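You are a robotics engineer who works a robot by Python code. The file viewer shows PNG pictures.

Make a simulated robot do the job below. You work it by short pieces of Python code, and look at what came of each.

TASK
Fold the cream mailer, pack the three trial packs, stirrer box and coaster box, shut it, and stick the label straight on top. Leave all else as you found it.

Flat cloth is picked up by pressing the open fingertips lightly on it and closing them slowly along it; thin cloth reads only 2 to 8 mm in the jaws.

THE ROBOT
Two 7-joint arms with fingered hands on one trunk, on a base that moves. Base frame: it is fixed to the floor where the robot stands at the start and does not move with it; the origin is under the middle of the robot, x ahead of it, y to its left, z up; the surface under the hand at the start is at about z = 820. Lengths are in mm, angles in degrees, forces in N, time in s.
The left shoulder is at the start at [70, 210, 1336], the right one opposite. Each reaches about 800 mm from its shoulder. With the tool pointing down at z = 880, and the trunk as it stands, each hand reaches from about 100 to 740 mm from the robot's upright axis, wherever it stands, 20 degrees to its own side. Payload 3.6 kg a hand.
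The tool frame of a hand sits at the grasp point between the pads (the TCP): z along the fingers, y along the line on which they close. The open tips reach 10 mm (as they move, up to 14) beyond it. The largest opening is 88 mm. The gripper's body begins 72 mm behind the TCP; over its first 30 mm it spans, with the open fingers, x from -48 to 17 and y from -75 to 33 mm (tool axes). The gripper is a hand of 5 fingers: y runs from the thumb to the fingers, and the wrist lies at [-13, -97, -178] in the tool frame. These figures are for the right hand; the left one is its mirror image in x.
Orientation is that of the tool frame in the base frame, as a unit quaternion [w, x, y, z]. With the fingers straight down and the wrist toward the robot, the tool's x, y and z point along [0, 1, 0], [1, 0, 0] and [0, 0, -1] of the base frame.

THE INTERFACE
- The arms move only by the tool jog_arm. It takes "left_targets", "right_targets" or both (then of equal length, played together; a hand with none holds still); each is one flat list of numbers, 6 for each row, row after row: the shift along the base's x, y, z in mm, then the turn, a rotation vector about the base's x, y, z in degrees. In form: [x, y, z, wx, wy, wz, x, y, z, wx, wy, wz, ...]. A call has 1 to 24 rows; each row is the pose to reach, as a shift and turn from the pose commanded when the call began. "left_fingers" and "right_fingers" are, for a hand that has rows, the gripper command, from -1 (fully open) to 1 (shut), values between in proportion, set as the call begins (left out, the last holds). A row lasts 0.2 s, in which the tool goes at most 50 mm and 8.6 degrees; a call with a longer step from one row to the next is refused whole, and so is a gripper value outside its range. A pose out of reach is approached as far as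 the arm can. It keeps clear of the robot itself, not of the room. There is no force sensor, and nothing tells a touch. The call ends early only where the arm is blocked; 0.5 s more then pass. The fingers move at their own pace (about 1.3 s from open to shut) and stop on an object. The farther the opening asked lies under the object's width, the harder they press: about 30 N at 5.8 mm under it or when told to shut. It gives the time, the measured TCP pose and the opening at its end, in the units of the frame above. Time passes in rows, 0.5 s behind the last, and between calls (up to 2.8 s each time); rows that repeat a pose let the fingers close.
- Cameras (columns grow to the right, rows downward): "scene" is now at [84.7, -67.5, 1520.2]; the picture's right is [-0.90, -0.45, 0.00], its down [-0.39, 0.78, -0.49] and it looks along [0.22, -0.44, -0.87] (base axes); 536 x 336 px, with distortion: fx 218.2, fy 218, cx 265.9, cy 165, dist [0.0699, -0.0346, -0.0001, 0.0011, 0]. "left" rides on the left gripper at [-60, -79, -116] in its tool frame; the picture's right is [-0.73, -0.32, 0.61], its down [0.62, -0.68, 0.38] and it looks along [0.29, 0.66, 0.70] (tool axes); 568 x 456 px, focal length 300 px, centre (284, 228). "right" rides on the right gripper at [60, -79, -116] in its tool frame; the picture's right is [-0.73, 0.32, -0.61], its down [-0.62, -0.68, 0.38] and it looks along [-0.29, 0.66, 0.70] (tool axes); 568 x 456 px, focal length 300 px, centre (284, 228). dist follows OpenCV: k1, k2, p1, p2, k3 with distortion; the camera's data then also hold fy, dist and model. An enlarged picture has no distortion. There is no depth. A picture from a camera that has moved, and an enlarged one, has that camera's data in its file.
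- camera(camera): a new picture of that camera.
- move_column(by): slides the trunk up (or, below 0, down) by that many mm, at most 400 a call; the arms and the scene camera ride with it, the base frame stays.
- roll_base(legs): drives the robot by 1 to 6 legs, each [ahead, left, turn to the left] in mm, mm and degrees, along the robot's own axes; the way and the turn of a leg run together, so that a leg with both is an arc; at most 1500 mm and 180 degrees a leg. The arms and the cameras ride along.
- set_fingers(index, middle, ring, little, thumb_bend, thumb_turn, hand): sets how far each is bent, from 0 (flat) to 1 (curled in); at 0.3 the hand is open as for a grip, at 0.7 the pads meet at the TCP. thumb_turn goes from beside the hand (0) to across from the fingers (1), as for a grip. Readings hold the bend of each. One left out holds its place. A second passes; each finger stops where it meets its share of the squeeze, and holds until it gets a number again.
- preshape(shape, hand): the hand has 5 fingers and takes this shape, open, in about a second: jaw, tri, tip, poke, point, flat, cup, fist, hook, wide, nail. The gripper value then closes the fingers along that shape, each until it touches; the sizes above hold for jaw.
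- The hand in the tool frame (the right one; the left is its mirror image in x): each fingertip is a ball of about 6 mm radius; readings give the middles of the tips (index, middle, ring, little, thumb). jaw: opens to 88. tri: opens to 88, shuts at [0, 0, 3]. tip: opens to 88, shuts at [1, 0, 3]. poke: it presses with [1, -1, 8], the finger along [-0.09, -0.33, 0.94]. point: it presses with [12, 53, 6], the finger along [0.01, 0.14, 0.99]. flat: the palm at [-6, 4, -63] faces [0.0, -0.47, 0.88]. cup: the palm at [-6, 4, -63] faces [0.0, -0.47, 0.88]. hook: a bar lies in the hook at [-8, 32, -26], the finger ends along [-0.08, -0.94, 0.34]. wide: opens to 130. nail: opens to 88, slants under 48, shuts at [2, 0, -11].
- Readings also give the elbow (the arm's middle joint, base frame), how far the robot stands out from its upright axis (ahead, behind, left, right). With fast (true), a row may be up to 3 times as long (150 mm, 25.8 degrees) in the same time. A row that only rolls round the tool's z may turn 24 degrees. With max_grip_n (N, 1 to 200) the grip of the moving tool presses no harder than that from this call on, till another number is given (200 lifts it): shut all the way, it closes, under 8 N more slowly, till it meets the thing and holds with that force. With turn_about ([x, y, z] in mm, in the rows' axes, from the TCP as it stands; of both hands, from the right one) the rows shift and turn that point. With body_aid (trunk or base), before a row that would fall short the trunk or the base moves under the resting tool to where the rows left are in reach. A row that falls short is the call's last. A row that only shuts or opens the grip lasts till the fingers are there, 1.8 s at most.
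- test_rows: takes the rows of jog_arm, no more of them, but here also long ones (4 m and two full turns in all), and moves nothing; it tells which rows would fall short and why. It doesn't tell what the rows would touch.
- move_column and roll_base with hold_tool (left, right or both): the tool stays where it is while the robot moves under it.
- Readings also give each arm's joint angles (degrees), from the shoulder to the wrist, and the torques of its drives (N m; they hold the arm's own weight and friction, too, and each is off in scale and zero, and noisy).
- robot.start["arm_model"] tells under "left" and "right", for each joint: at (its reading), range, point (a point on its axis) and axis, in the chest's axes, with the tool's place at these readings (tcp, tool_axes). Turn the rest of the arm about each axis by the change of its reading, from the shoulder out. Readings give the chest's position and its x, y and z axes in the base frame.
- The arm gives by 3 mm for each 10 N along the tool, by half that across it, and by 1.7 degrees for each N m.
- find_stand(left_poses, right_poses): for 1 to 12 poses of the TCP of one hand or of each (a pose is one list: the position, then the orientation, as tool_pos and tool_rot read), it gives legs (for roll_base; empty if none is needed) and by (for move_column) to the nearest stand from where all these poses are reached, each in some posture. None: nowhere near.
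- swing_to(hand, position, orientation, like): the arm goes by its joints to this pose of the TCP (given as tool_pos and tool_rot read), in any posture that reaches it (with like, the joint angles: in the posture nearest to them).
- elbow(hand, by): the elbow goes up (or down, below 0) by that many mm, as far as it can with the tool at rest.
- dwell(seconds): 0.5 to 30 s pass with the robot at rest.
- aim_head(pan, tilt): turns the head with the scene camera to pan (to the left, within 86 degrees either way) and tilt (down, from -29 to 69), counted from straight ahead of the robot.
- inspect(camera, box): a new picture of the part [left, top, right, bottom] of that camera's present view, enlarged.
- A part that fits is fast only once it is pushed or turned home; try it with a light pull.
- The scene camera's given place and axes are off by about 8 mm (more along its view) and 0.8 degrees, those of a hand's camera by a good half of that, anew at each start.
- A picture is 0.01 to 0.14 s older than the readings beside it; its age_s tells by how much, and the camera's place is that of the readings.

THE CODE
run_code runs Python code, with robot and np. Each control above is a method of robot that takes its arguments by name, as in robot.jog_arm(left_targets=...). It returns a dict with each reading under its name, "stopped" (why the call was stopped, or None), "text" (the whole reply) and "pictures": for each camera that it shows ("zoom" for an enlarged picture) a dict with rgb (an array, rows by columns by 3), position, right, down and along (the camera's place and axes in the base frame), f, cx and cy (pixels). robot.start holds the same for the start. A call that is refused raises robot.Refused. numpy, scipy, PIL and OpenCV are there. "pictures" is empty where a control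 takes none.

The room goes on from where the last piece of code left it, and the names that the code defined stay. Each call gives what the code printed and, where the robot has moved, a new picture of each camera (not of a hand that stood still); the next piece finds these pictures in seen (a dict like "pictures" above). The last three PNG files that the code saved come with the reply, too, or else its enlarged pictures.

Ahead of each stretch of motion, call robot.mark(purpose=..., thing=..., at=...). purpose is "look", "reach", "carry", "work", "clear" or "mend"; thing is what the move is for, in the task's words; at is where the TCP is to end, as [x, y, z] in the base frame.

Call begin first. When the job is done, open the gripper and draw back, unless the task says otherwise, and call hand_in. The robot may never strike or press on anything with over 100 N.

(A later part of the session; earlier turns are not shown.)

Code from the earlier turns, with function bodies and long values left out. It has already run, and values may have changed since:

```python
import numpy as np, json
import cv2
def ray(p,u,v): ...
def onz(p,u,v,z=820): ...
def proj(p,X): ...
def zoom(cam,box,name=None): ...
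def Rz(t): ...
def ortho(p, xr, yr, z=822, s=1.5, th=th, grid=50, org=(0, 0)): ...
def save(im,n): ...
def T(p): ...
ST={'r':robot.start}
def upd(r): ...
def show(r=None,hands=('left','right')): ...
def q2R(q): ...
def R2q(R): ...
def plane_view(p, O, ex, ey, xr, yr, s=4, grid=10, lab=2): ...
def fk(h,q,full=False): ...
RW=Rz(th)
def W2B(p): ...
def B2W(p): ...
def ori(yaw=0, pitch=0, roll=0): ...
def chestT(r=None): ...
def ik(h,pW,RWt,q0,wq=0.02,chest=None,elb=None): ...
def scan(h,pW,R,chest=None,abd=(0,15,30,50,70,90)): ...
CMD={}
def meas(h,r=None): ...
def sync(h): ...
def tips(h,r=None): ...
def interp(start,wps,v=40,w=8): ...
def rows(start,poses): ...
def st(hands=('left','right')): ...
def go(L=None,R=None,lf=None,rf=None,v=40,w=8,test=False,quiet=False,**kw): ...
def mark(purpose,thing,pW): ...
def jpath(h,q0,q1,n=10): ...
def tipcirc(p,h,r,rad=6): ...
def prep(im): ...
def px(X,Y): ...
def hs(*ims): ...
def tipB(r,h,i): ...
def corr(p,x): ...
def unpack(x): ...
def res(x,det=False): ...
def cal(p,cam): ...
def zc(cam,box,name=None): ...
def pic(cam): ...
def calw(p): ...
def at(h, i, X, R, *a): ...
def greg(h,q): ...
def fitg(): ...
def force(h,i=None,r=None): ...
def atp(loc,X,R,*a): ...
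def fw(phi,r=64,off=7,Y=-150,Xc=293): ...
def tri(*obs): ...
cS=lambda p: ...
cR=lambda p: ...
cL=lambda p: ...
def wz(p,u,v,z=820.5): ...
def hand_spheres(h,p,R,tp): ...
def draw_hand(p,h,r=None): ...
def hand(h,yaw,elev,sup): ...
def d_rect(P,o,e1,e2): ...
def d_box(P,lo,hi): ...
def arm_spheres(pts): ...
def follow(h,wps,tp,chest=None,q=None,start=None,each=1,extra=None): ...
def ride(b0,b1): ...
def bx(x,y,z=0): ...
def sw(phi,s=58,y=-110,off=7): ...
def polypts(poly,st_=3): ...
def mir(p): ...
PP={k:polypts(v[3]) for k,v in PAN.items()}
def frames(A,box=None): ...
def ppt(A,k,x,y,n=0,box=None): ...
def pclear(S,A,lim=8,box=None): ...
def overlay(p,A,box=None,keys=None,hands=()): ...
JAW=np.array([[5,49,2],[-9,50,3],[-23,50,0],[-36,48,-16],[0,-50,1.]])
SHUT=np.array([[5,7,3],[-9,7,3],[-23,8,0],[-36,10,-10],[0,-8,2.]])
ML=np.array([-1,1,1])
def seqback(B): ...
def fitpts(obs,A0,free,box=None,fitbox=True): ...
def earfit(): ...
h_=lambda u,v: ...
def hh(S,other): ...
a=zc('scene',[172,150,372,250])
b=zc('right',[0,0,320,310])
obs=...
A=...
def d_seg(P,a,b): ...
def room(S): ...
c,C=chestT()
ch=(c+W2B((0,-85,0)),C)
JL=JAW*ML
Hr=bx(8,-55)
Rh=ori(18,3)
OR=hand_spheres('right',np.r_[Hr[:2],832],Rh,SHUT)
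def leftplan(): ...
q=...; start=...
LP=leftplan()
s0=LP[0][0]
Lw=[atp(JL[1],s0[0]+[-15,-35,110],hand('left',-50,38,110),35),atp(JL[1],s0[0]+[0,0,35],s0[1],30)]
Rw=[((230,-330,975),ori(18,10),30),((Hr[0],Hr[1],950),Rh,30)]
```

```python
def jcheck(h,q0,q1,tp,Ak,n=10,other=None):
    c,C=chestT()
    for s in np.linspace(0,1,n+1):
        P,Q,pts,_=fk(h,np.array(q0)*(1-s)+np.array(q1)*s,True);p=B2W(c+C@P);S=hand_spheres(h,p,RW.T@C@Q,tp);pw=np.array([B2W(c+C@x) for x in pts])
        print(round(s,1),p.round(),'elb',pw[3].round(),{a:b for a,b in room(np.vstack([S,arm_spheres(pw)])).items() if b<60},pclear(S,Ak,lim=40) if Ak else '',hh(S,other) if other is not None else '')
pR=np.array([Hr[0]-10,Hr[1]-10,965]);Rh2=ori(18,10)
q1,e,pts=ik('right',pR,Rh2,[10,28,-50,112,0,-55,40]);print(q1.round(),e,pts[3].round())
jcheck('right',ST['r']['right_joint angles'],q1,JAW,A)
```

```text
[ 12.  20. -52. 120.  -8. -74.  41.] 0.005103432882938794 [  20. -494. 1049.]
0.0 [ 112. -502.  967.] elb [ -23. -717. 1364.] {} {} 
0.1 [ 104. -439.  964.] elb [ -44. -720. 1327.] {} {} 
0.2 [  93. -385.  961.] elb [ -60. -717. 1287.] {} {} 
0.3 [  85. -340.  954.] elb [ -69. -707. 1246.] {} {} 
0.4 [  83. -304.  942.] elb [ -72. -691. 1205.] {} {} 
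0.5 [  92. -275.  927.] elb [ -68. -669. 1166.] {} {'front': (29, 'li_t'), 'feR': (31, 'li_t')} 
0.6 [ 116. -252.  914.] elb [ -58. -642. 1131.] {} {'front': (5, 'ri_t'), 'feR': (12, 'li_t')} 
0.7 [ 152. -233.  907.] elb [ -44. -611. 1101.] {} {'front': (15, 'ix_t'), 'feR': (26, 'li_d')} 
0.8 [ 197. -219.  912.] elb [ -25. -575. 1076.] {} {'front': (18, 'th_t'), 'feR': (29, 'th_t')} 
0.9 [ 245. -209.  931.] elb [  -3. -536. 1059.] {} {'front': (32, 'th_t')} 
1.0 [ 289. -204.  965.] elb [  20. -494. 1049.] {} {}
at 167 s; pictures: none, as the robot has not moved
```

```python
mark('reach','left back ear of the mailer',Lw[-1][0])
Lw=[atp(JL[1],s0[0]+[-20,-50,115],hand('left',-48,38,110),35),atp(JL[1],s0[0]+[0,-6,38],hand('left',-62,38,165),30)]
go(L=Lw)
pR=np.array([280,-212,1000.]);Rh2=ori(18,20)
q1,e,pts=ik('right',pR,Rh2,[10,28,-50,112,0,-55,40]);print(q1.round(),e,pts[3].round())
jcheck('right',ST['r']['right_joint angles'],q1,JAW,A,other='left')
```

```text
t 171.3 stopped None
left W [442.3  87.3 921.8] off [ 1.  -1.2  0.4] [-0.2  0.  -0.1] w 81.9 jaw q [ 26  30  -6  50  85 -72  73] elb [  86.  160. 1106.]
right W [ 116.  -505.2  967.1] off [-0.1  0.4  0.2] [-0.  -0.2 -0.1] w 82.2 jaw q [-30 102 -54 134 111  45  14] elb [ -22. -720. 1364.]
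[  6.  22. -51. 128. -17. -69.  42.] 0.005763854170150125 [  -7. -509. 1047.]
0.0 [ 114. -502.  968.] elb [ -21. -717. 1365.] {} {} (646, 'ix_t', 'th_t')
0.1 [ 102. -434.  969.] elb [ -42. -720. 1329.] {} {} (580, 'ix_t', 'th_t')
0.2 [  88. -378.  971.] elb [ -58. -717. 1291.] {} {} (530, 'ix_t', 'th_t')
0.3 [  76. -332.  969.] elb [ -68. -708. 1251.] {} {} (493, 'ix_t', 'th_t')
0.4 [  71. -295.  961.] elb [ -74. -694. 1212.] {} {} (464, 'ix_t', 'th_t')
0.5 [  79. -266.  949.] elb [ -73. -674. 1174.] {} {} (437, 'ix_t', 'th_t')
0.6 [ 102. -244.  938.] elb [ -68. -649. 1138.] {} {'front': (36, 'ri_t')} (405, 'ix_t', 'th_t')
0.7 [ 138. -226.  933.] elb [ -58. -619. 1107.] {} {'front': (35, 'ri_t')} (367, 'ix_t', 'th_t')
0.8 [ 185. -215.  941.] elb [ -43. -586. 1081.] {} {} (328, 'ix_t', 'th_t')
0.9 [ 235. -210.  963.] elb [ -26. -549. 1061.] {} {} (297, 'ix_t', 'th_t')
1.0 [ 280. -212. 1000.] elb [  -7. -509. 1047.] {} {} (287, 'ix_t', 'th_t')
at 171 s; pictures: scene, left
```

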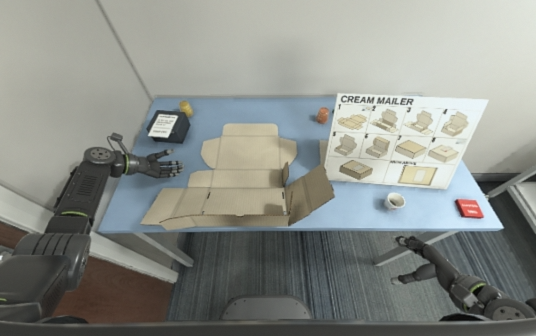

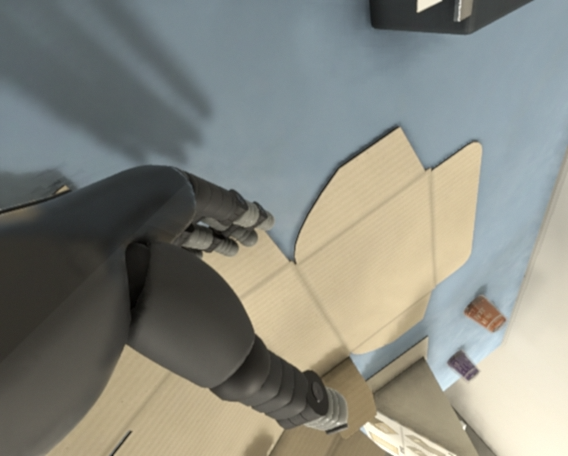

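```python
Lp=zc('left',[420,280,530,400],'purple');Lfull=cal(seen['left'],'left')
print('purple approx',wz(Lfull,463,367,850),'orange',wz(Lfull,485,315,850))
a=zc('scene',[135,120,345,240]);save(hs(Lp['rgb'],overlay(a,A)),'a.png')
mark('reach','cream mailer',(Hr[0],Hr[1],832))
r=upd(robot.swing_to(hand='right',position=[float(x) for x in W2B(pR)],orientation=R2q(RW@Rh2),like=[float(x) for x in q1]));sync('right');st()
go(R=[((Hr[0],Hr[1],935),ori(18,10),14),((Hr[0],Hr[1],848),Rh,20),((Hr[0],Hr[1],824),None,6)],rf=0.9)
print(tips('right').round(1),force('right',0))
l=pic('left');save(overlay(l,A),'b.png')
```

```text
purple approx [ 666.8 -713.1  850. ] orange [ 713.7 -464.7  850. ]
t 176.9 stopped None
left W [441.7  89.7 921.8] off [0.4 1.2 0.4] [-0.2 -0.   0.2] w 81.9 jaw q [ 26  30  -6  50  85 -72  73] elb [  89.  159. 1108.]
right W [ 279.  -211.4 1000.9] off [0. 0. 0.] [0. 0. 0.] w 81.0 jaw q [  5  21 -50 128 -18 -68  40] elb [ -14. -504. 1042.]
t 180.5 stopped None
left W [440.   88.7 922.2] off [-1.3  0.2  0.8] [-0.1 -0.1  0.1] w 81.9 jaw q [ 26  30  -6  49  85 -72  73] elb [  89.  159. 1108.]
right W [ 302.4 -193.3  831.4] off [3.8 0.7 7.4] [ 0.6 -0.7 -0.3] w 6.7 jaw q [  9  12 -51  92 -10 -55  41] elb [   9. -457. 1039.]
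[[ 305.9 -186.5  829.3]
 [ 312.7 -199.6  828.8]
 [ 316.7 -213.   831.8]
 [ 322.6 -225.3  841.3]
 [ 294.3 -196.1  828.8]] (array([ -7.3,   0.5, -15.4]), array([-1.2, -0.3,  0.1,  0.1, -0.3,  0.4, -1.7]))
at 181 s; pictures: scene, right, a.png, b.png
```

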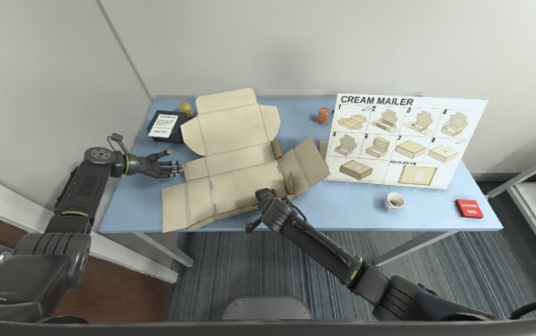

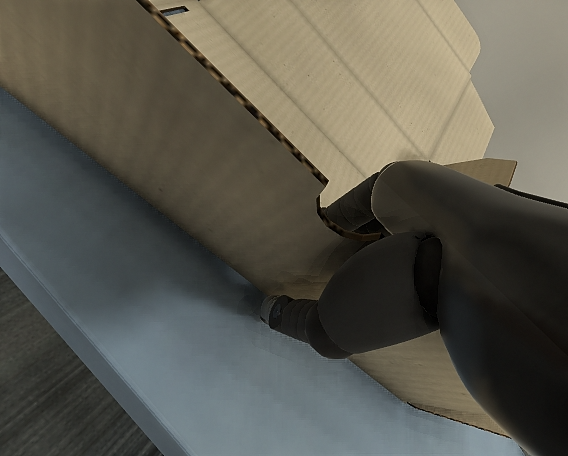

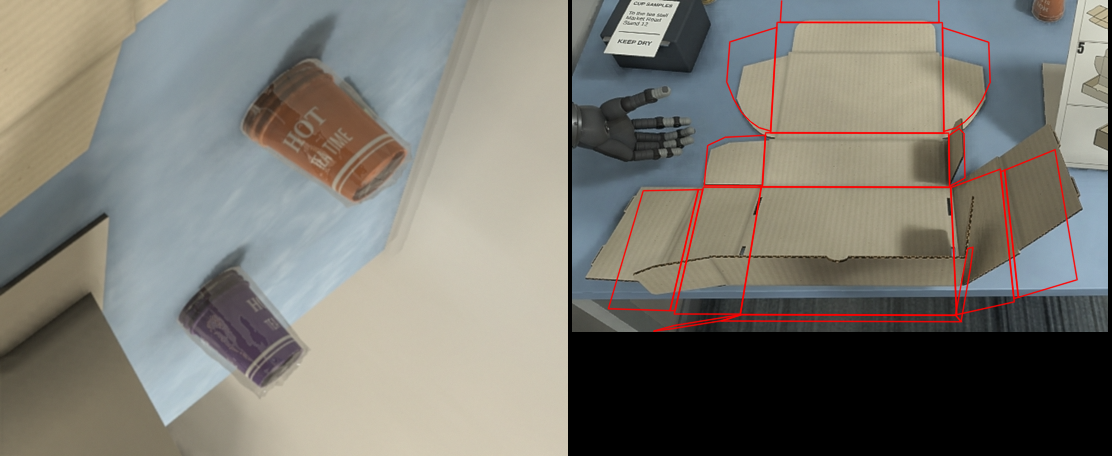

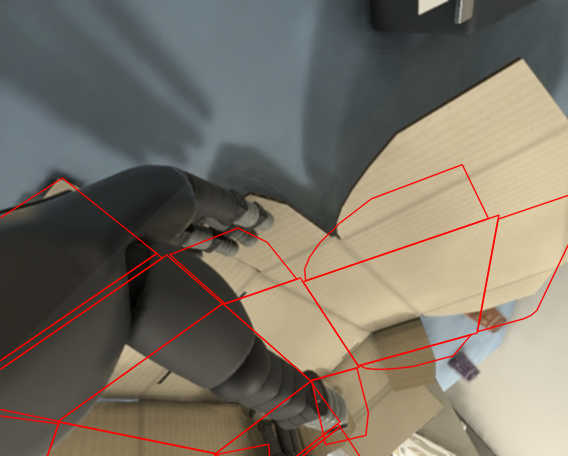

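```python
st()
p=pic('scene'); 
zs=zc('scene',[100,20,400,260]); save(zs['rgb'],'a.png')
pr=pic('right'); save(pr['rgb'],'b.png')
pl=pic('left'); save(pl['rgb'],'c.png')
```

```text
t 180.5 stopped None
left W [440.   88.7 922.2] off [-1.3  0.2  0.8] [-0.1 -0.1  0.1] w 81.9 jaw q [ 26  30  -6  49  85 -72  73] elb [  89.  159. 1108.]
right W [ 302.4 -193.3  831.4] off [3.8 0.7 7.4] [ 0.6 -0.7 -0.3] w 6.7 jaw q [  9  12 -51  92 -10 -55  41] elb [   9. -457. 1039.]
at 183 s; pictures: a.png, b.png, c.png
```

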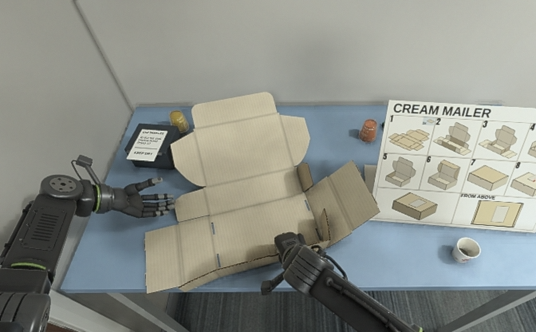

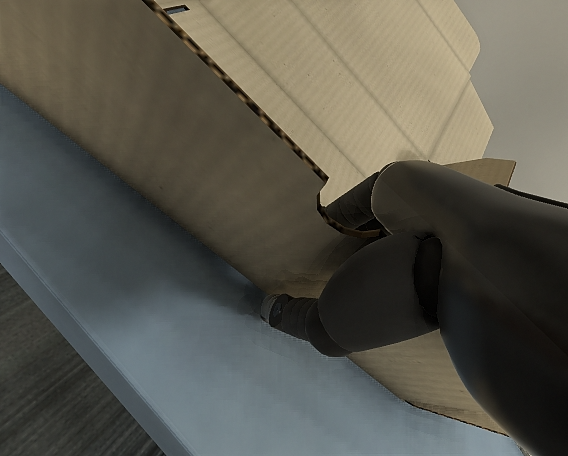

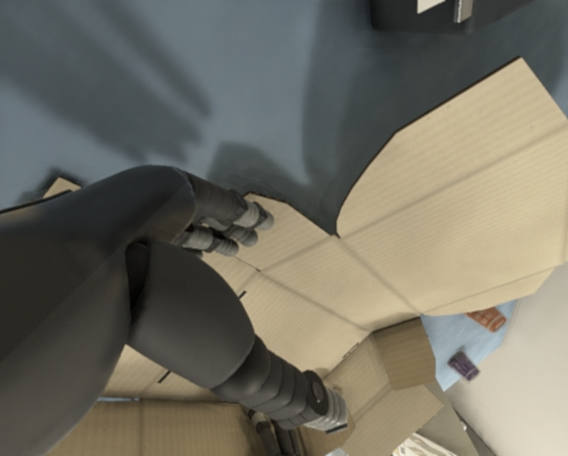

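```python
zs=zc('scene',[140,60,350,245]); 
im=cv2.resize(zs['rgb'],None,fx=2,fy=2,interpolation=cv2.INTER_CUBIC); save(im,'a.png'); print(zs['rgb'].shape)
```

```text
(332, 536, 3)
at 185 s; pictures: a.png
```

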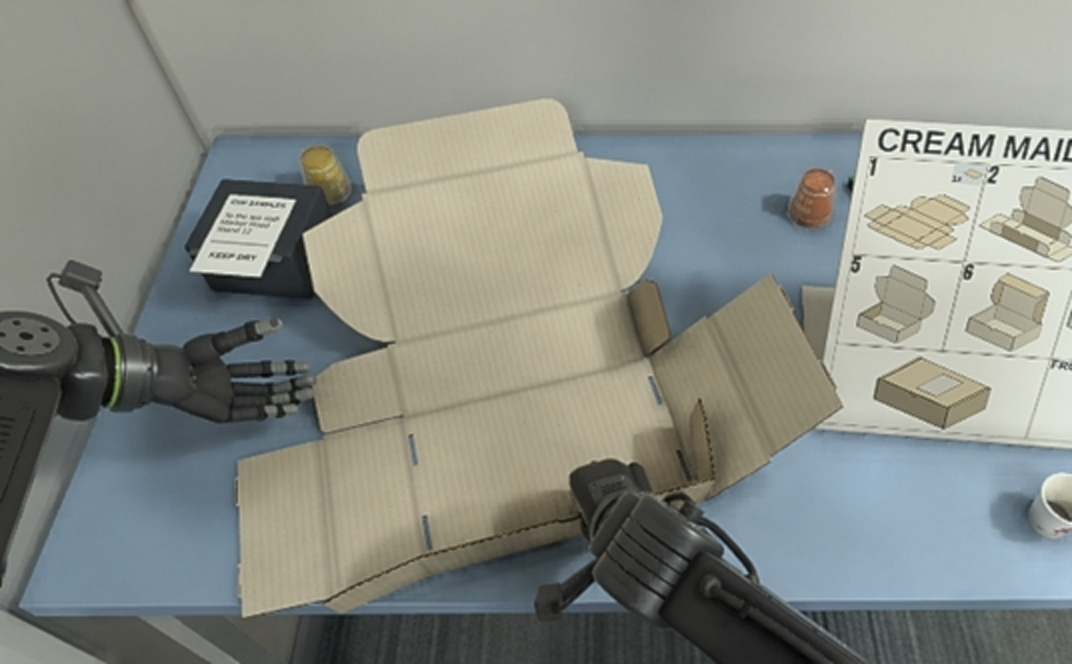

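```python
obs=[(zs,'inL',(81,294),h_(238,460)),(zs,'inL',(-81,294),h_(243,617)),(zs,'base',(46,127),h_(413,449)),(zs,'base',(-46,127),h_(427,532)),(zs,'base',(46,-127),h_(656,390)),(zs,'base',(-46,-127),h_(684,465)),
(zs,'lid',(333,123),h_(366,195)),(zs,'lid',(333,-123),h_(583,152)),(zs,'inR',(81,-294),h_(773,275)),(zs,'inR',(-81,-294),h_(843,407)),(zs,'beL',(89,211),h_(324,433)),(zs,'front',(-164.5,130),h_(415,557)),(zs,'feL',(-146,211),h_(330,601))]
A1,B1=fitpts(obs,A,['back','outR','front','feL','outL'],dict(c=np.array([370.,-140]),a=15))
save(cv2.resize(overlay(zs,A1,B1),None,fx=2,fy=2,interpolation=cv2.INTER_CUBIC),'a.png')
print(tips('right'))
Rb=Rz(np.radians(B1['a']))
print([(Rb.T@(t-np.r_[B1['c'],822.3])).round(1) for t in tips('right')])
print(force('right'))
```

```text
fit {'back': 23.9, 'outR': 37.7, 'front': 79.7, 'feL': -9.4, 'outL': 0.8} [ 379.1 -146.6] 15.6 res [1.4 0.8 0.6 0.6 0.6 0.2 2.8 1.1 1.1 1.  0.6 1.3 3.3]
[[ 305.93900777 -186.51814997  829.30092031]
 [ 312.66865638 -199.58712808  828.76834089]
 [ 316.73351049 -213.00688049  831.76787524]
 [ 322.59204197 -225.26985775  841.3259607 ]
 [ 294.30343872 -196.10909471  828.81377361]]
[array([-81.2, -18.7,   7. ]), array([-78.3, -33.1,   6.5]), array([-78. , -47.2,   9.5]), array([-75.6, -60.6,  19. ]), array([-95. , -24.8,   6.5])]
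(array([ -7.7,   0. , -15.3]), array([-1.4, -0.1,  0.4,  0.1, -0.2,  0.4, -0.8]))
at 185 s; pictures: a.png
```

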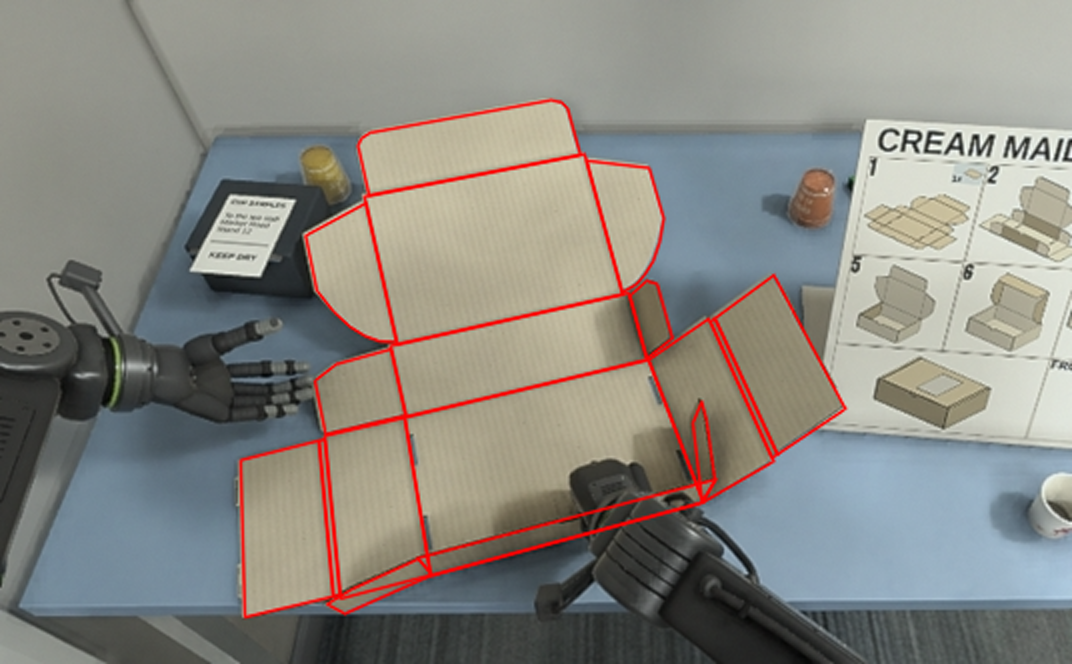

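```python
A=dict(A1);BOX=dict(B1)
def leftplan(a=None):
    a=BOX['a'] if a is None else a
    s=[];b0=A['back']
    for be,bk,r_,s_,off,yw,el in((0,b0,104,62,12,-66,36),(0,b0,71,62,12,-66,36),(25,b0,69,58,7,-68,36),(55,b0,65,52,7,-72,36),(90,b0,63,46,7,-76,37),(120,b0-1,62,44,7,-80,38),(140,b0-3,62,44,7,-82,40),(154,b0-7,62,44,7,-82,42)):
        Ak=dict(A,beL=be,back=bk);s.append((ppt(Ak,'beL',87.5+s_,130+r_,-off),hand('left',yw+a*.8,el,165),Ak,1))
    A2=dict(A,beL=82)
    f=[]
    for fe,fr,off,yw in((-9,80,22,-15),(-5,80,8,-15),(25,80,8,-20),(60,82,8,-25),(95,82,8,-30),(120,80,8,-30)):
        Ak=dict(A2,feL=fe,front=fr);f.append((ppt(Ak,'feL',-87.5-50,130+62,-off),ori(yw+a,5),Ak,0))
    A3=dict(A2,feL=80,front=80);g=[]
    for ph,x,off in((0,-100,13),(0,-77,12),(10,-72,7),(25,-66,7),(45,-58,8),(65,-55,8),(80,-55,7),(94,-55,7)):
        Ak=dict(A3,outL=ph);g.append((ppt(Ak,'inL',x,271,-off),hand('left',-12+a*.5,35 if ph==0 else 31,95),Ak,0))
    return s,f,g
Bcur=dict(BOX)
pR,RR=meas('right')
def rel(p,R,b0,b1):
    D=Rz(np.radians(b1['a']-b0['a']));return np.r_[b1['c'],0]+D@(p-np.r_[b0['c'],0]),D@R
BOX=dict(c=np.array([340.,-155]),a=15.6)
pR2,RR2=rel(pR,RR,Bcur,BOX)
SR=hand_spheres('right',pR2,RR2,SHUT)
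SL=hand_spheres('left',*meas('left'),JAW)
print('L now vs moved blank',pclear(SL,A,lim=40))
s,f,g=leftplan()
q=None;start=None
for name,pl_ in(('s',s),('f',f),('g',g)):
    wps=[atp(JL[i],X,R) for X,R,Ak,i in pl_]
    print(name)
    q=follow('left',wps,JAW,q=q,start=start,extra=lambda k,S:(pclear(S,pl_[k][2]),round(hh(S,SR))));start=wps[-1]
BOX=dict(Bcur)
```

```text
L now vs moved blank {'beL': (26, 'ix_t'), 'wingL': (26, 'ri_t')}
s
Traceback (most recent call last):
  File "code85", line 29, in <module>
    q=follow('left',wps,JAW,q=q,start=start,extra=lambda k,S:(pclear(S,pl_[k][2]),round(hh(S,SR))));start=wps[-1]
  File "code35", line 24, in follow
    print(k,p.round(),q.round().astype(int),'e%.0f'%e,'elb',pts[3].round(),{a:b for a,b in c.items() if b<45},extra(k,S) if extra else '')
                                                                                                              ~~~~~^^^^^
  File "code85", line 29, in <lambda>
    q=follow('left',wps,JAW,q=q,start=start,extra=lambda k,S:(pclear(S,pl_[k][2]),round(hh(S,SR))));start=wps[-1]
                                                                                  ~~~~~^^^^^^^^^^
TypeError: type tuple doesn't define __round__ method
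at 185 s; pictures: none, as the robot has not moved
```

```python
print(JL, JAW)
def chk(h,plan,tp,tipset,other,q=None,start=None):
    wps=[atp(tipset[i],X,R) for X,R,Ak,i in plan]
    q=follow(h,wps,tp,q=q,start=start,extra=lambda k,S:(pclear(S,plan[k][2]),hh(S,other) if other is not None else ''));return q,wps
BOX=dict(c=np.array([340.,-155]),a=15.6)
q=None;start=None
for name,pl_ in(('s',s),('f',f),('g',g)):
    print(name)
    q,wps=chk('left',pl_,JAW,JL,SR,q,start);start=wps[-1]
BOX=dict(Bcur)
```

```text
[[ -5.  49.   2.]
 [  9.  50.   3.]
 [ 23.  50.   0.]
 [ 36.  48. -16.]
 [ -0. -50.   1.]] [[  5.  49.   2.]
 [ -9.  50.   3.]
 [-23.  50.   0.]
 [-36.  48. -16.]
 [  0. -50.   1.]]
s
0 [418. 113. 886.] [ 19  29  -1  50  87 -65  70] e0 elb [  55.  157. 1090.] {'table': 9, 'wall': 20} ({}, (308, 'th_t', 'ix_p'))
1 [427.  81. 886.] [ 18  27  -3  53  85 -63  75] e0 elb [  54.  145. 1083.] {'table': 9} ({'beL': (5, 'ix_t')}, (283, 'th_t', 'ix_p'))
2 [411.  71. 917.] [ 12  30  -3  67  84 -64  82] e0 elb [  28.  158. 1080.] {'table': 39} ({'beL': (1, 'ix_t')}, (273, 'th_t', 'ix_p'))
3 [402.  45. 938.] [ 11  30  -4  74  83 -66  87] e0 elb [  20.  161. 1079.] {} ({'beL': (1, 'ix_t')}, (249, 'ix_t', 'ix_p'))
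4 [401.   7. 949.] [ 12  29  -7  78  80 -67  91] e0 elb [  27.  154. 1077.] {} ({'beL': (1, 'mi_t')}, (215, 'ix_t', 'ix_p'))
5 [412. -24. 942.] [ 17  26 -11  74  78 -69  89] e0 elb [  50.  139. 1078.] {} ({'beL': (-2, 'mi_t')}, (196, 'ix_t', 'ix_p'))
6 [424. -41. 930.] [ 21  24 -15  69  76 -69  88] e0 elb [  70.  126. 1081.] {} ({'beL': (-3, 'mi_t')}, (192, 'ix_t', 'ix_p'))
7 [434. -50. 917.] [ 24  22 -16  64  74 -68  87] e0 elb [  84.  116. 1084.] {'table': 42} ({'beL': (-2, 'mi_t')}, (189, 'th_t', 'ix_p'))
f
0 [118.  -4. 863.] [-32  50 -39 129 -32 -56  76] e0 elb [-150.  230. 1141.] {'wall': 37} ({}, (123, 'li_t', 'cam'))
1 [134.   4. 866.] [-29  51 -38 129 -28 -56  75] e0 elb [-139.  235. 1142.] {'wall': 32} ({'feL': (-4, 'ix_d')}, (125, 'cam', 'cam'))
2 [166.  15. 872.] [-23  55 -38 127 -19 -51  70] e0 elb [-111.  250. 1151.] {'wall': 17} ({'feL': (-2, 'li_t')}, (124, 'cam', 'cam'))
3 [204.   8. 876.] [-14  55 -40 124 -10 -49  62] e0 elb [ -81.  250. 1144.] {'wall': 17} ({'feL': (-4, 'ri_d')}, (110, 'cam', 'cam'))
4 [227. -19. 877.] [ -6  52 -45 122  -4 -49  55] e0 elb [ -58.  237. 1128.] {'wall': 30} ({'feL': (-6, 'ri_d')}, (89, 'cam', 'cam'))
5 [227. -47. 878.] [ -4  47 -46 122  -6 -53  53] e0 elb [ -54.  219. 1110.] {} ({'feL': (-5, 'ri_d')}, (66, 'cam', 'cam'))
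g
0 [142.  43. 825.] [-47  17   0 104   1  -1 108] e0 elb [-254.   97. 1114.] {} ({'inL': (2, 'ri_t')}, (182, 'th_t', 'cam'))
1 [164.  49. 826.] [-44  19   0 103   2  -3 109] e0 elb [-239.  106. 1105.] {'table': 24} ({'inL': (-4, 'ri_d')}, (184, 'th_t', 'cam'))
2 [168.  50. 853.] [-46  18   1 107   2  -1 109] e0 elb [-248.  105. 1112.] {'table': 31} ({'inL': (-5, 'mi_d')}, (173, 'th_t', 'cam'))
3 [176.  43. 889.] [-48  18   2 115   2  -8 109] e0 elb [-256.  107. 1120.] {} ({'inL': (-6, 'ri_d')}, (155, 'th_t', 'cam'))
4 [190.  21. 929.] [-49  17   2 125   1 -17 109] e0 elb [-260.   97. 1119.] {} ({'inL': (-5, 'ri_d')}, (128, 'th_t', 'cam'))
5 [204. -15. 959.] [-47  12  -2 132  -3 -26 107] e0 elb [-257.   71. 1107.] {} ({'inL': (-4, 'ri_t')}, (97, 'th_t', 'cam'))
6 [213. -49. 972.] [-44   6  -6 134  -8 -30 105] e0 elb [-251.   40. 1096.] {} ({'inL': (-2, 'ri_t')}, (72, 'th_t', 'cam'))
7 [222. -82. 976.] [-42   1 -11 133 -13 -33 103] e0 elb [-243.    7. 1088.] {} ({'inL': (0, 'mi_t')}, (53, 'th_t', 'cam'))
at 185 s; pictures: none, as the robot has not moved
```

```python
def jawtips(gap):
    # gap = opening between the pads (0..88)
    t=np.clip(gap/88,0,1);return np.array(SHUT,float)*(1-t)+np.array(JAW,float)*t
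def mir(tp): return np.array(tp,float)*[-1,1,1]
def rollplan(h,Ab,x0=8,dy=0):
    sd='R' if h=='right' else 'L';sg=-1 if h=='right' else 1;out=[]
    o0=Ab['out'+sd]
    for o,t,rho,off,pit,gap in((o0,5,66,30,50,88),(o0+3,5,66,12,50,88),(60,8,62,9,48,88),(78,16,60,8,45,88),(88,45,58,7,40,88),(88,70,58,7,32,88),(88,95,58,7,24,80),(88,125,58,7,14,62),(89,155,56,7,6,36),(90,180,54,6,3,9)):
        Ak=dict(Ab);Ak.update({'out'+sd:o,'sp'+sd:t/2,'in'+sd:t/2})
        if o>70: Ak.update({'fe'+sd:90,'be'+sd:90})
        X=ppt(Ak,'in'+sd,x0,sg*(218+rho),-off);R=ori(BOX['a']-sg*90+dy,pit);tp=jawtips(gap);loc=(tp if h=='right' else mir(tp))[1]
        out.append((X-R@loc,R,Ak,gap))
    return out
def chk2(h,plan,other=None,q=None,start=None,chest=None):
    for k,(p,R,Ak,gap) in enumerate(plan):
        print(k,end=' ');q=follow(h,[(p,R)],jawtips(gap),q=q,start=start,chest=chest,extra=lambda k,S:(pclear(S,Ak),hh(S,other) if other is not None else ''));start=(p,R)
    return q
for c,a in(((328,-150),0),((325,-140),-8)):
    BOX=dict(c=np.array(c,float),a=a);print(c,a)
    Ab=dict(A,back=90,beL=115,feL=80)
    chk2('right',rollplan('right',Ab))
BOX=dict(Bcur)
```

```text
(328, -150) 0
0 0 [ 327. -453.  861.] [ 44  40 -93  37   0  81  41] e35 elb [ 114. -588. 1153.] {'table': -5, 'sheet': 29, 'cup': -30} ({}, '')
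1 0 [ 327. -436.  881.] [ 45  41 -93  41   0  81  42] e25 elb [ 117. -592. 1159.] {'table': 15, 'sheet': 41, 'cup': -10} ({'inR': (5, 'mi_t')}, '')
2 0 [ 327. -392.  916.] [ 48  40 -94  46   0  81  46] e0 elb [ 129. -587. 1167.] {'cup': 32} ({'inR': (2, 'mi_t')}, '')
3 0 [ 327. -340.  933.] [ 52  43 -95  62  -2  66  49] e0 elb [ 131. -601. 1184.] {} ({'inR': (1, 'mi_t')}, '')
4 0 [ 327. -288.  925.] [ 54  40 -98  69  -5  53  52] e0 elb [ 143. -588. 1185.] {} ({'inR': (0, 'mi_t')}, '')
5 0 [ 327. -274.  911.] [  58   39 -103   73   -9   44   57] e0 elb [ 155. -582. 1196.] {} ({'inR': (0, 'mi_t')}, '')
6 0 [ 327. -265.  894.] [  62   36 -109   75  -13   36   63] e0 elb [ 170. -571. 1206.] {} ({'inR': (0, 'mi_t')}, '')
7 0 [ 327. -264.  873.] [  69   32 -119   76  -17   28   71] e0 elb [ 191. -552. 1224.] {'table': 36} ({'inR': (0, 'mi_t')}, '')
8 0 [ 327. -271.  857.] [  73   27 -128   76  -19   23   77] e0 elb [ 207. -533. 1239.] {'table': 26} ({'outR': (7, 'th_t'), 'spR': (7, 'thenar'), 'inR': (0, 'ix_t')}, '')
9 0 [ 327. -281.  850.] [  75   26 -131   76  -19   22   79] e0 elb [ 211. -528. 1244.] {'table': 21} ({'feR': (4, 'ix_t'), 'beR': (4, 'mi_t'), 'outR': (4, 'th_t'), 'spR': (6, 'li_p'), 'inR': (-1, 'ix_t')}, '')
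(325, -140) -8
0 0 [ 282. -440.  861.] [ 34  43 -84  43   0  81  38] e8 elb [  80. -602. 1138.] {'table': -5, 'cup': -29} ({}, '')
1 0 [ 284. -423.  881.] [ 36  45 -84  48   0  79  40] e0 elb [  82. -608. 1145.] {'table': 15, 'cup': -10} ({'inR': (5, 'mi_t')}, '')
2 0 [ 290. -379.  916.] [ 38  51 -84  68  -1  64  44] e0 elb [  77. -632. 1170.] {'cup': 32} ({'inR': (2, 'mi_t')}, '')
3 0 [ 298. -328.  933.] [ 42  51 -86  79  -4  51  48] e0 elb [  87. -632. 1178.] {} ({'inR': (1, 'mi_t')}, '')
4 0 [ 305. -277.  925.] [ 45  46 -89  82  -7  39  52] e0 elb [ 108. -613. 1173.] {} ({'inR': (0, 'mi_t')}, '')
5 0 [ 307. -263.  911.] [ 51  44 -96  85 -11  30  58] e0 elb [ 127. -604. 1185.] {} ({'inR': (0, 'mi_t')}, '')
6 0 [ 308. -254.  894.] [  58   41 -106   85  -15   23   65] e0 elb [ 151. -591. 1199.] {} ({'inR': (0, 'mi_t')}, '')
7 0 [ 308. -252.  873.] [  68   35 -119   85  -16   14   73] e0 elb [ 182. -566. 1223.] {'table': 36} ({'inR': (0, 'mi_t')}, '')
8 0 [ 307. -260.  857.] [  75   29 -130   85  -14   10   79] e0 elb [ 205. -540. 1244.] {'table': 26} ({'outR': (7, 'th_t'), 'spR': (7, 'thenar'), 'inR': (0, 'ix_t')}, '')
9 0 [ 306. -270.  850.] [  77   27 -134   85  -14    9   81] e0 elb [ 211. -534. 1252.] {'table': 21} ({'feR': (4, 'ix_t'), 'beR': (4, 'mi_t'), 'outR': (4, 'th_t'), 'spR': (6, 'li_p'), 'inR': (-1, 'ix_t')}, '')
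at 185 s; pictures: none, as the robot has not moved
```

```python
BOX=dict(c=np.array([328.,-150]),a=-2.)
pR2,RR2=rel(pR,RR,Bcur,BOX);SR=hand_spheres('right',pR2,RR2,SHUT);print(pR2,[ (rel(t,RR,Bcur,BOX)[0]).round() for t in tips('right')])
for u in np.linspace(0,1,6):
    b=dict(c=Bcur['c']*(1-u)+BOX['c']*u,a=Bcur['a']*(1-u)+BOX['a']*u)
    S_=np.vstack([np.c_[PP[k],np.zeros(len(PP[k]))]@R.T+t for k,(R,t) in frames(A,b).items()]);S_=np.c_[S_,np.ones(len(S_))]
    print(round(u,1),pclear(SL,A,lim=40,box=b),{k:v for k,v in room(S_).items() if k in('sheet','disp','cup')})
s,f,g=leftplan()
q=None;start=None
for name,pl_ in(('s',s),('f',f)):
    print(name)
    q,wps=chk('left',pl_,JAW,JL,SR,q,start);start=wps[-1]
print(follow('right',[(pR2,RR2)],SHUT))
BOX=dict(Bcur)
```

```text
[ 240.72324459 -171.32134877  831.4       ] [array([ 246., -166.,  829.]), array([ 249., -180.,  829.]), array([ 248., -194.,  832.]), array([ 250., -208.,  841.]), array([ 232., -172.,  829.])]
0.0 {'beL': (22, 'mi_t')} {'sheet': 27, 'cup': 176, 'disp': -1}
0.2 {'beL': (23, 'mi_t')} {'sheet': 27, 'cup': 175, 'disp': 12}
0.4 {'beL': (26, 'mi_t')} {'sheet': 25, 'cup': 176, 'disp': 28}
0.6 {'beL': (30, 'mi_t')} {'sheet': 23, 'cup': 179, 'disp': 44}
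0.8 {'beL': (37, 'mi_t')} {'sheet': 36, 'cup': 182, 'disp': 62}
1.0 {} {'sheet': 52, 'cup': 182, 'disp': 79}
s
0 [483.  81. 886.] [ 47  23 -10  11  83 -68  51] e23 elb [ 169.  122. 1161.] {'table': 9, 'wall': 29} ({}, (307, 'th_t', 'ix_p'))
1 [482.  48. 886.] [ 47  20 -12  11  84 -68  52] e15 elb [ 173.  109. 1158.] {'table': 9} ({'beL': (5, 'ix_t')}, (282, 'th_t', 'ix_p'))
2 [464.  44. 917.] [ 53  20 -12   2  83 -74  46] e2 elb [ 191.  109. 1185.] {'table': 39} ({'beL': (1, 'ix_t')}, (272, 'th_t', 'ix_p'))
3 [447.  22. 938.] [ 55  19 -13   2  82 -80  46] e16 elb [ 196.  104. 1191.] {} ({'beL': (1, 'ix_t')}, (249, 'ix_t', 'ix_p'))
4 [435. -14. 949.] [ 57  17 -91   2 156 -81  45] e27 elb [ 195.   70. 1171.] {} ({'beL': (1, 'ix_t')}, (215, 'ix_t', 'ix_p'))
5 [436. -47. 942.] [ 58  14 -92   2 154 -81  46] e23 elb [ 199.   52. 1171.] {} ({'beL': (-1, 'mi_t')}, (196, 'ix_t', 'ix_p'))
6 [442. -67. 930.] [ 58  11 -94   2 152 -78  47] e17 elb [ 200.   39. 1171.] {} ({'beL': (-2, 'mi_t')}, (192, 'ix_t', 'ix_p'))
7 [450. -79. 917.] [ 58   9 -95   2 151 -74  48] e12 elb [ 200.   30. 1169.] {'table': 42} ({'beL': (-2, 'mi_t')}, (189, 'th_t', 'ix_p'))
f
0 [162.  61. 863.] [ -5  74 -60 122 153  36 -92] e0 elb [ -54.  296. 1224.] {'table': 44, 'wall': -29} ({}, (123, 'li_t', 'cam'))
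1 [180.  64. 866.] [ -2  74 -60 121 158  34 -96] e0 elb [ -47.  296. 1223.] {'table': 41, 'wall': -29} ({'feL': (-4, 'ix_d')}, (125, 'cam', 'cam'))
2 [214.  65. 872.] [ 21  75 -80 118 164  29 -97] e0 elb [ -13.  297. 1235.] {'wall': -30} ({'feL': (-2, 'li_t')}, (124, 'cam', 'cam'))
3 [247.  46. 876.] [  56   69 -114  114  164   28  -90] e0 elb [  46.  286. 1251.] {'wall': -19} ({'feL': (-4, 'ri_d')}, (110, 'cam', 'cam'))
4 [261.  14. 877.] [  68   62 -126  113  164   28  -86] e0 elb [  88.  268. 1257.] {'wall': -1} ({'feL': (-6, 'ri_d')}, (89, 'cam', 'cam'))
5 [253. -13. 878.] [  70   58 -129  116  164   34  -84] e0 elb [ 106.  256. 1254.] {'wall': 11} ({'feL': (-5, 'ri_d')}, (66, 'cam', 'cam'))
0 [ 241. -171.  831.] [ -2   4 -51  95 -32 -66  59] e0 elb [ -51. -412. 1028.] {'table': 2} 
[ -1.86002341   4.14533892 -51.26869846  95.05999199 -32.43404432
 -66.0291038   58.59070871]
at 185 s; pictures: none, as the robot has not moved
```

```python
def rollplan(h,Ab,x0=8,dy=0):
    sd='R' if h=='right' else 'L';sg=-1 if h=='right' else 1;out=[]
    o0=Ab['out'+sd]
    for o,t,rho,off,pit,gap in((o0,5,62,34,32,88),(o0+3,5,62,14,32,88),(60,8,60,10,34,88),(78,16,60,8,38,88),(88,45,58,7,38,88),(88,70,58,7,32,88),(88,95,58,7,24,80),(88,125,58,7,14,62),(89,155,56,7,6,36),(90,180,54,6,3,9)):
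        Ak=dict(Ab);Ak.update({'out'+sd:o,'sp'+sd:t/2,'in'+sd:t/2})
        if o>70: Ak.update({'fe'+sd:90,'be'+sd:90})
        X=ppt(Ak,'in'+sd,x0,sg*(218+rho),-off);R=ori(BOX['a']-sg*90+dy,pit);tp=jawtips(gap);loc=(tp if h=='right' else mir(tp))[1]
        out.append((X-R@loc,R,Ak,gap))
    return out
BOX=dict(c=np.array([322.,-140]),a=6.)
pR2,RR2=rel(pR,RR,Bcur,BOX);SR=hand_spheres('right',pR2,RR2,SHUT);print(pR2,[ (rel(t,RR,Bcur,BOX)[0]).round() for t in tips('right')])
s,_,_=leftplan(13);_,f,g=leftplan(10)
q=None;start=None
for name,pl_ in(('s',s),('f',f)):
    print(name)
    q,wps=chk('left',pl_,JAW,JL,SR,q,start);start=wps[-1]
chk2('right',rollplan('right',dict(A,back=90,beL=115,feL=80)))
BOX=dict(Bcur)
```

```text
[ 238.5399742  -173.26042756  831.4       ] [array([ 243., -167.,  829.]), array([ 248., -181.,  829.]), array([ 249., -195.,  832.]), array([ 253., -208.,  841.]), array([ 230., -175.,  829.])]
s
0 [443. 110. 886.] [ 29  27  -4  35  87 -68  63] e0 elb [ 101.  148. 1111.] {'table': 9, 'wall': 19} ({}, (306, 'th_t', 'ix_p'))
1 [446.  78. 886.] [ 25  26  -5  43  85 -65  69] e0 elb [  87.  138. 1097.] {'table': 9} ({'beL': (5, 'ix_d')}, (281, 'th_t', 'ix_p'))
2 [429.  70. 917.] [ 19  29  -4  59  84 -67  78] e0 elb [  55.  153. 1088.] {'table': 39} ({'beL': (1, 'ix_t')}, (272, 'th_t', 'ix_p'))
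3 [416.  47. 938.] [ 16  30  -5  68  84 -69  83] e0 elb [  42.  158. 1085.] {} ({'beL': (1, 'ix_t')}, (249, 'ix_t', 'ix_p'))
4 [409.   9. 949.] [ 15  29  -8  74  81 -70  88] e0 elb [  41.  153. 1082.] {} ({'beL': (2, 'ix_t')}, (216, 'ix_t', 'ix_p'))
5 [415. -23. 942.] [ 19  26 -12  71  79 -70  87] e0 elb [  59.  138. 1081.] {} ({'beL': (0, 'mi_t')}, (197, 'ix_t', 'ix_p'))
6 [424. -42. 930.] [ 22  24 -15  67  77 -70  86] e0 elb [  76.  126. 1084.] {} ({'beL': (-2, 'mi_t')}, (192, 'ix_t', 'ix_p'))
7 [433. -53. 917.] [ 25  22 -17  63  74 -69  85] e0 elb [  88.  115. 1086.] {'table': 42} ({'beL': (-1, 'mi_t')}, (190, 'th_t', 'ix_p'))
f
0 [128.  43. 863.] [-42  51 -21 127 -22 -41  65] e0 elb [-172.  241. 1168.] {'wall': 26} ({}, (122, 'cam', 'cam'))
1 [145.  48. 866.] [-39  53 -21 127 -18 -41  64] e0 elb [-158.  247. 1166.] {'wall': 20} ({'feL': (-4, 'ix_d')}, (115, 'cam', 'cam'))
2 [178.  54. 872.] [-31  58 -25 124  -9 -39  60] e0 elb [-123.  262. 1172.] {'wall': 5} ({'feL': (-4, 'li_t')}, (114, 'cam', 'cam'))
3 [213.  40. 876.] [-19  58 -31 122   0 -38  51] e0 elb [ -90.  262. 1162.] {'wall': 5} ({'feL': (-5, 'ri_d')}, (100, 'cam', 'cam'))
4 [231.  10. 877.] [-10  56 -37 120   6 -40  44] e0 elb [ -67.  251. 1145.] {'wall': 16} ({'feL': (-6, 'ri_d')}, (79, 'cam', 'cam'))
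5 [227. -17. 878.] [ -9  51 -39 122   3 -44  43] e0 elb [ -68.  236. 1127.] {'wall': 31} ({'feL': (-4, 'ri_d')}, (56, 'cam', 'cam'))
0 0 [ 354. -451.  868.] [  56   33 -113   29    0   81   43] e15 elb [ 159. -559. 1177.] {'table': 14, 'sheet': 27, 'cup': 24} ({}, '')
1 0 [ 352. -433.  889.] [  59   34 -113   34    0   81   45] e4 elb [ 164. -563. 1187.] {'table': 35, 'sheet': 41} ({'inR': (3, 'ix_d')}, '')
2 0 [ 347. -388.  923.] [  64   39 -113   52    0   72   49] e0 elb [ 164. -586. 1214.] {} ({'inR': (3, 'mi_t')}, '')
3 0 [ 341. -333.  938.] [  64   39 -112   60    2   66   50] e0 elb [ 167. -582. 1216.] {} ({'inR': (1, 'mi_t')}, '')
4 0 [ 336. -278.  926.] [  63   34 -111   62    2   59   49] e0 elb [ 176. -561. 1204.] {} ({'inR': (0, 'mi_t')}, '')
5 0 [ 334. -263.  911.] [  65   32 -114   65    0   51   52] e0 elb [ 183. -553. 1209.] {} ({'inR': (0, 'mi_t')}, '')
6 0 [ 333. -255.  894.] [  68   30 -119   68   -3   43   56] e0 elb [ 194. -542. 1219.] {} ({'inR': (0, 'mi_t')}, '')
7 0 [ 333. -253.  873.] [  72   25 -126   70   -6   34   62] e0 elb [ 209. -523. 1233.] {'table': 36} ({'inR': (0, 'mi_t')}, '')
8 0 [ 334. -260.  857.] [  76   21 -133   70   -8   29   68] e0 elb [ 220. -505. 1245.] {'table': 26} ({'outR': (7, 'th_t'), 'spR': (7, 'thenar'), 'inR': (0, 'ix_t')}, '')
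9 0 [ 335. -270.  850.] [  77   21 -136   70   -9   27   70] e0 elb [ 222. -501. 1249.] {'table': 21} ({'feR': (4, 'ix_t'), 'beR': (4, 'mi_t'), 'outR': (4, 'th_t'), 'spR': (6, 'li_p'), 'inR': (-1, 'ix_t')}, '')
at 185 s; pictures: none, as the robot has not moved
```

```python
Bt=dict(c=np.array([323.,-143]),a=4.)
p0=np.r_[pR[:2],832.3];R0=CMD['right'][1]
wps=[(p0,R0,20)]
for u in (1/3,2/3,1):
    b=dict(c=Bcur['c']*(1-u)+Bt['c']*u,a=Bcur['a']*(1-u)+Bt['a']*u);p_,R_=rel(p0,R0,Bcur,b);wps.append((p_,R_,14))
wps.append((p_-[0,0,6.5],R_,10))
mark('mend','cream mailer',wps[-1][0])
go(R=wps,rf=1,max_grip_n=15)
print(tips('right').round(1),force('right'))
zs=zc('scene',[140,60,350,245])
save(cv2.resize(overlay(zs,A,Bt),None,fx=2,fy=2,interpolation=cv2.INTER_CUBIC),'a.png')
```

```text
t 187.2 stopped None
left W [440.3  88.6 922.3] off [-1.   0.1  0.9] [-0.1 -0.1  0.1] w 81.9 jaw q [ 26  30  -6  49  85 -72  73] elb [  87.  156. 1107.]
right W [ 241.3 -174.1  832.4] off [ 2.9 -0.8  6.6] [ 0.7 -0.6 -0.1] w 0.0 jaw q [ -1   7 -52  97 -28 -63  54] elb [ -46. -433. 1030.]
[[ 245.3 -170.9  830.2]
 [ 246.7 -182.8  830.2]
 [ 245.7 -197.   832.3]
 [ 246.3 -209.7  842.3]
 [ 236.  -174.5  830.1]] (array([ -5.8,   1.8, -12.7]), array([-1.7, -0.8, -0.6, -0.5, -1.1,  0.4, -1. ]))
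at 187 s; pictures: scene, right, a.png
```

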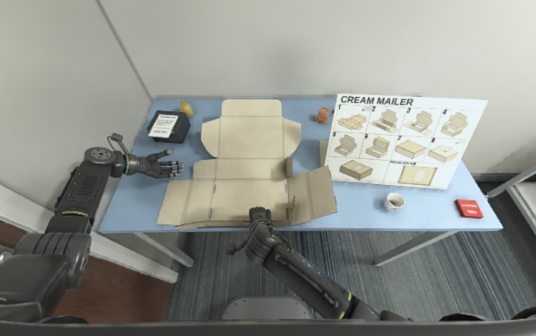

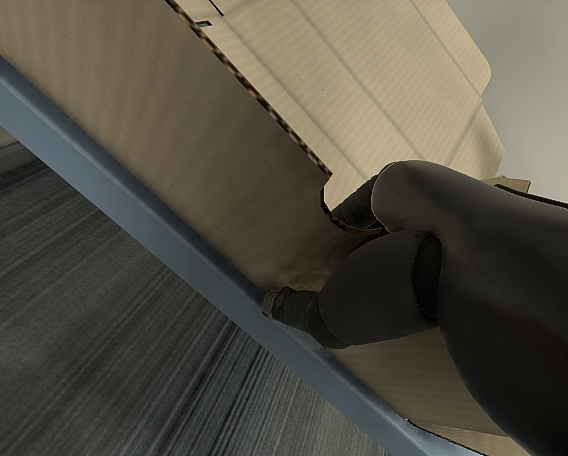

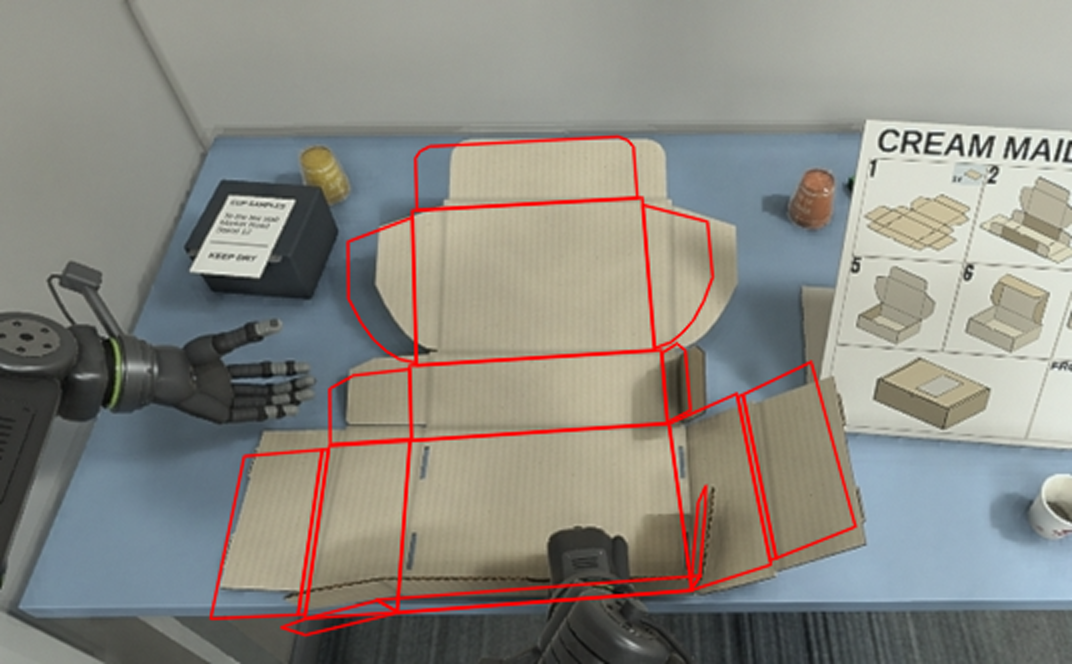

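```python
obs=[(zs,'inL',(81,294),h_(262,431)),(zs,'inL',(-81,294),h_(221,588)),(zs,'base',(46,127),h_(425,462)),(zs,'base',(-46,127),h_(412,551)),(zs,'base',(46,-127),h_(683,463)),
(zs,'lid',(333,123),h_(448,203)),(zs,'lid',(333,-123),h_(668,205)),(zs,'inR',(81,-294),h_(833,377)),(zs,'inR',(-81,-294),h_(865,544)),(zs,'beL',(89,211),h_(347,423)),(zs,'front',(-164.5,130),h_(372,578)),(zs,'feL',(-146,211),h_(286,596))]
A,BOX=fitpts(obs,A,['back','outR','front','feL'],Bt)
save(cv2.resize(overlay(zs,A,BOX),None,fx=2,fy=2,interpolation=cv2.INTER_CUBIC),'a.png')
SR=hand_spheres('right',*meas('right'),SHUT)
s,_,_=leftplan(15);_,f,g=leftplan(15)
q=None;start=None
for name,pl_ in(('s',s),('f',f)):
    print(name)
    q,wps=chk('left',pl_,JAW,JL,SR,q,start);start=wps[-1]
```

```text
fit {'back': 20.2, 'outR': 35.0, 'front': 80.1, 'feL': -7.6} [ 328.4 -151.1] -0.4 res [1.5 1.7 0.8 0.9 2.2 2.7 2.6 0.4 1.2 1.5 5.3 0.5]
s
0 [477.  84. 882.] [ 40  23  -5  18  85 -64  57] e0 elb [ 148.  124. 1137.] {'table': 5} ({}, (304, 'th_t', 'ix_p'))
1 [477.  51. 882.] [ 32  21  -6  34  83 -61  68] e0 elb [ 119.  117. 1108.] {'table': 5} ({'beL': (4, 'ix_d')}, (279, 'th_t', 'ix_p'))
2 [461.  46. 914.] [ 24  25  -7  53  82 -63  79] e0 elb [  83.  134. 1092.] {'table': 36} ({'beL': (0, 'ix_t')}, (270, 'th_t', 'ix_p'))
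3 [446.  23. 936.] [ 21  26  -8  63  81 -66  85] e0 elb [  68.  140. 1087.] {} ({'beL': (2, 'ix_t')}, (251, 'ix_t', 'ix_p'))
4 [436. -13. 947.] [ 20  26 -11  70  79 -67  89] e0 elb [  64.  136. 1083.] {} ({'beL': (2, 'ix_t')}, (218, 'ix_t', 'ix_p'))
5 [438. -46. 941.] [ 23  23 -14  67  77 -68  88] e0 elb [  78.  121. 1083.] {} ({'beL': (2, 'ix_t')}, (200, 'ix_t', 'ix_p'))
6 [444. -65. 929.] [ 26  21 -17  63  75 -68  87] e0 elb [  93.  108. 1086.] {} ({'beL': (1, 'mi_t')}, (192, 'li_p', 'ix_p'))
7 [451. -77. 915.] [ 28  19 -19  59  72 -66  87] e0 elb [ 104.   97. 1089.] {'table': 39} ({'beL': (1, 'mi_t')}, (189, 'li_p', 'ix_p'))
f
0 [154.  43. 863.] [-31  55 -31 126 -22 -49  75] e0 elb [-132.  252. 1161.] {'wall': 15} ({}, (96, 'cam', 'cam'))
1 [171.  46. 866.] [-27  56 -31 125 -18 -49  73] e0 elb [-121.  253. 1159.] {'table': 42, 'wall': 14} ({'feL': (-2, 'ix_d')}, (89, 'cam', 'cam'))
2 [204.  48. 872.] [-20  58 -34 123 -10 -45  67] e0 elb [ -93.  261. 1162.] {'wall': 6} ({'feL': (-6, 'ri_t')}, (89, 'cam', 'cam'))
3 [237.  31. 876.] [-10  57 -38 120  -2 -44  58] e0 elb [ -66.  254. 1150.] {'wall': 13} ({'feL': (-7, 'ri_d')}, (76, 'cam', 'cam'))
4 [251.  -1. 877.] [ -3  53 -43 119   2 -45  51] e0 elb [ -47.  242. 1134.] {'wall': 25} ({'feL': (-4, 'ri_d')}, (57, 'cam', 'cam'))
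5 [244. -27. 878.] [ -3  49 -44 120  -1 -50  51] e0 elb [ -49.  227. 1118.] {'wall': 40} ({'feL': (-5, 'ri_d')}, (35, 'cam', 'cam'))
at 187 s; pictures: a.png
```

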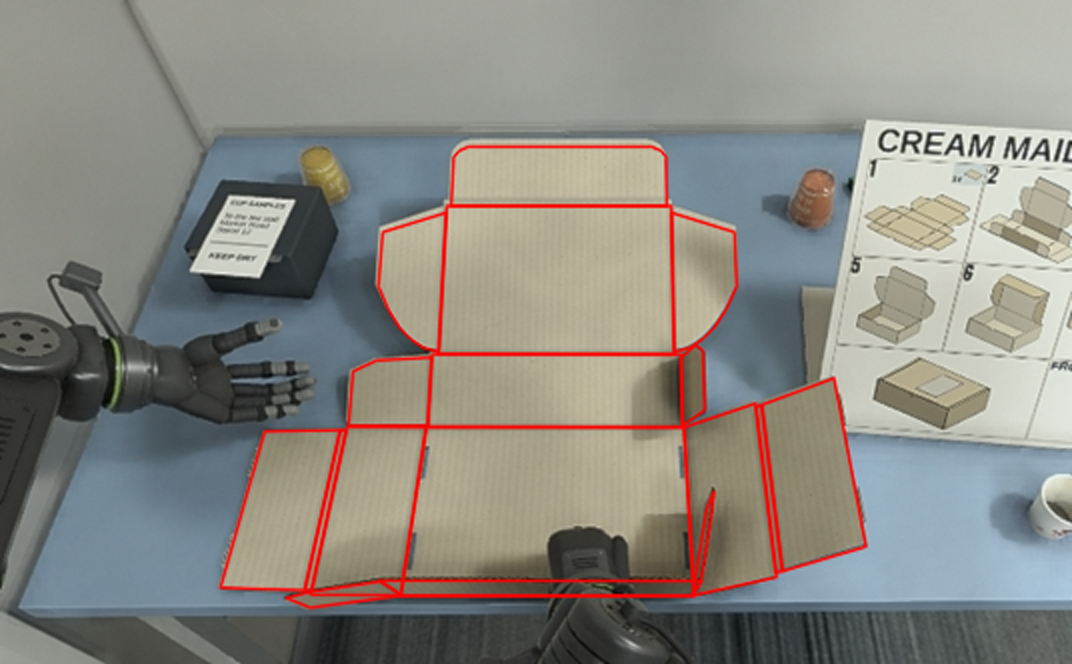

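```python
pl=pic('left');save(cv2.resize(overlay(pl,A,BOX),None,fx=2,fy=2,interpolation=cv2.INTER_CUBIC),'a.png')
```

```text
at 189 s; pictures: a.png
```

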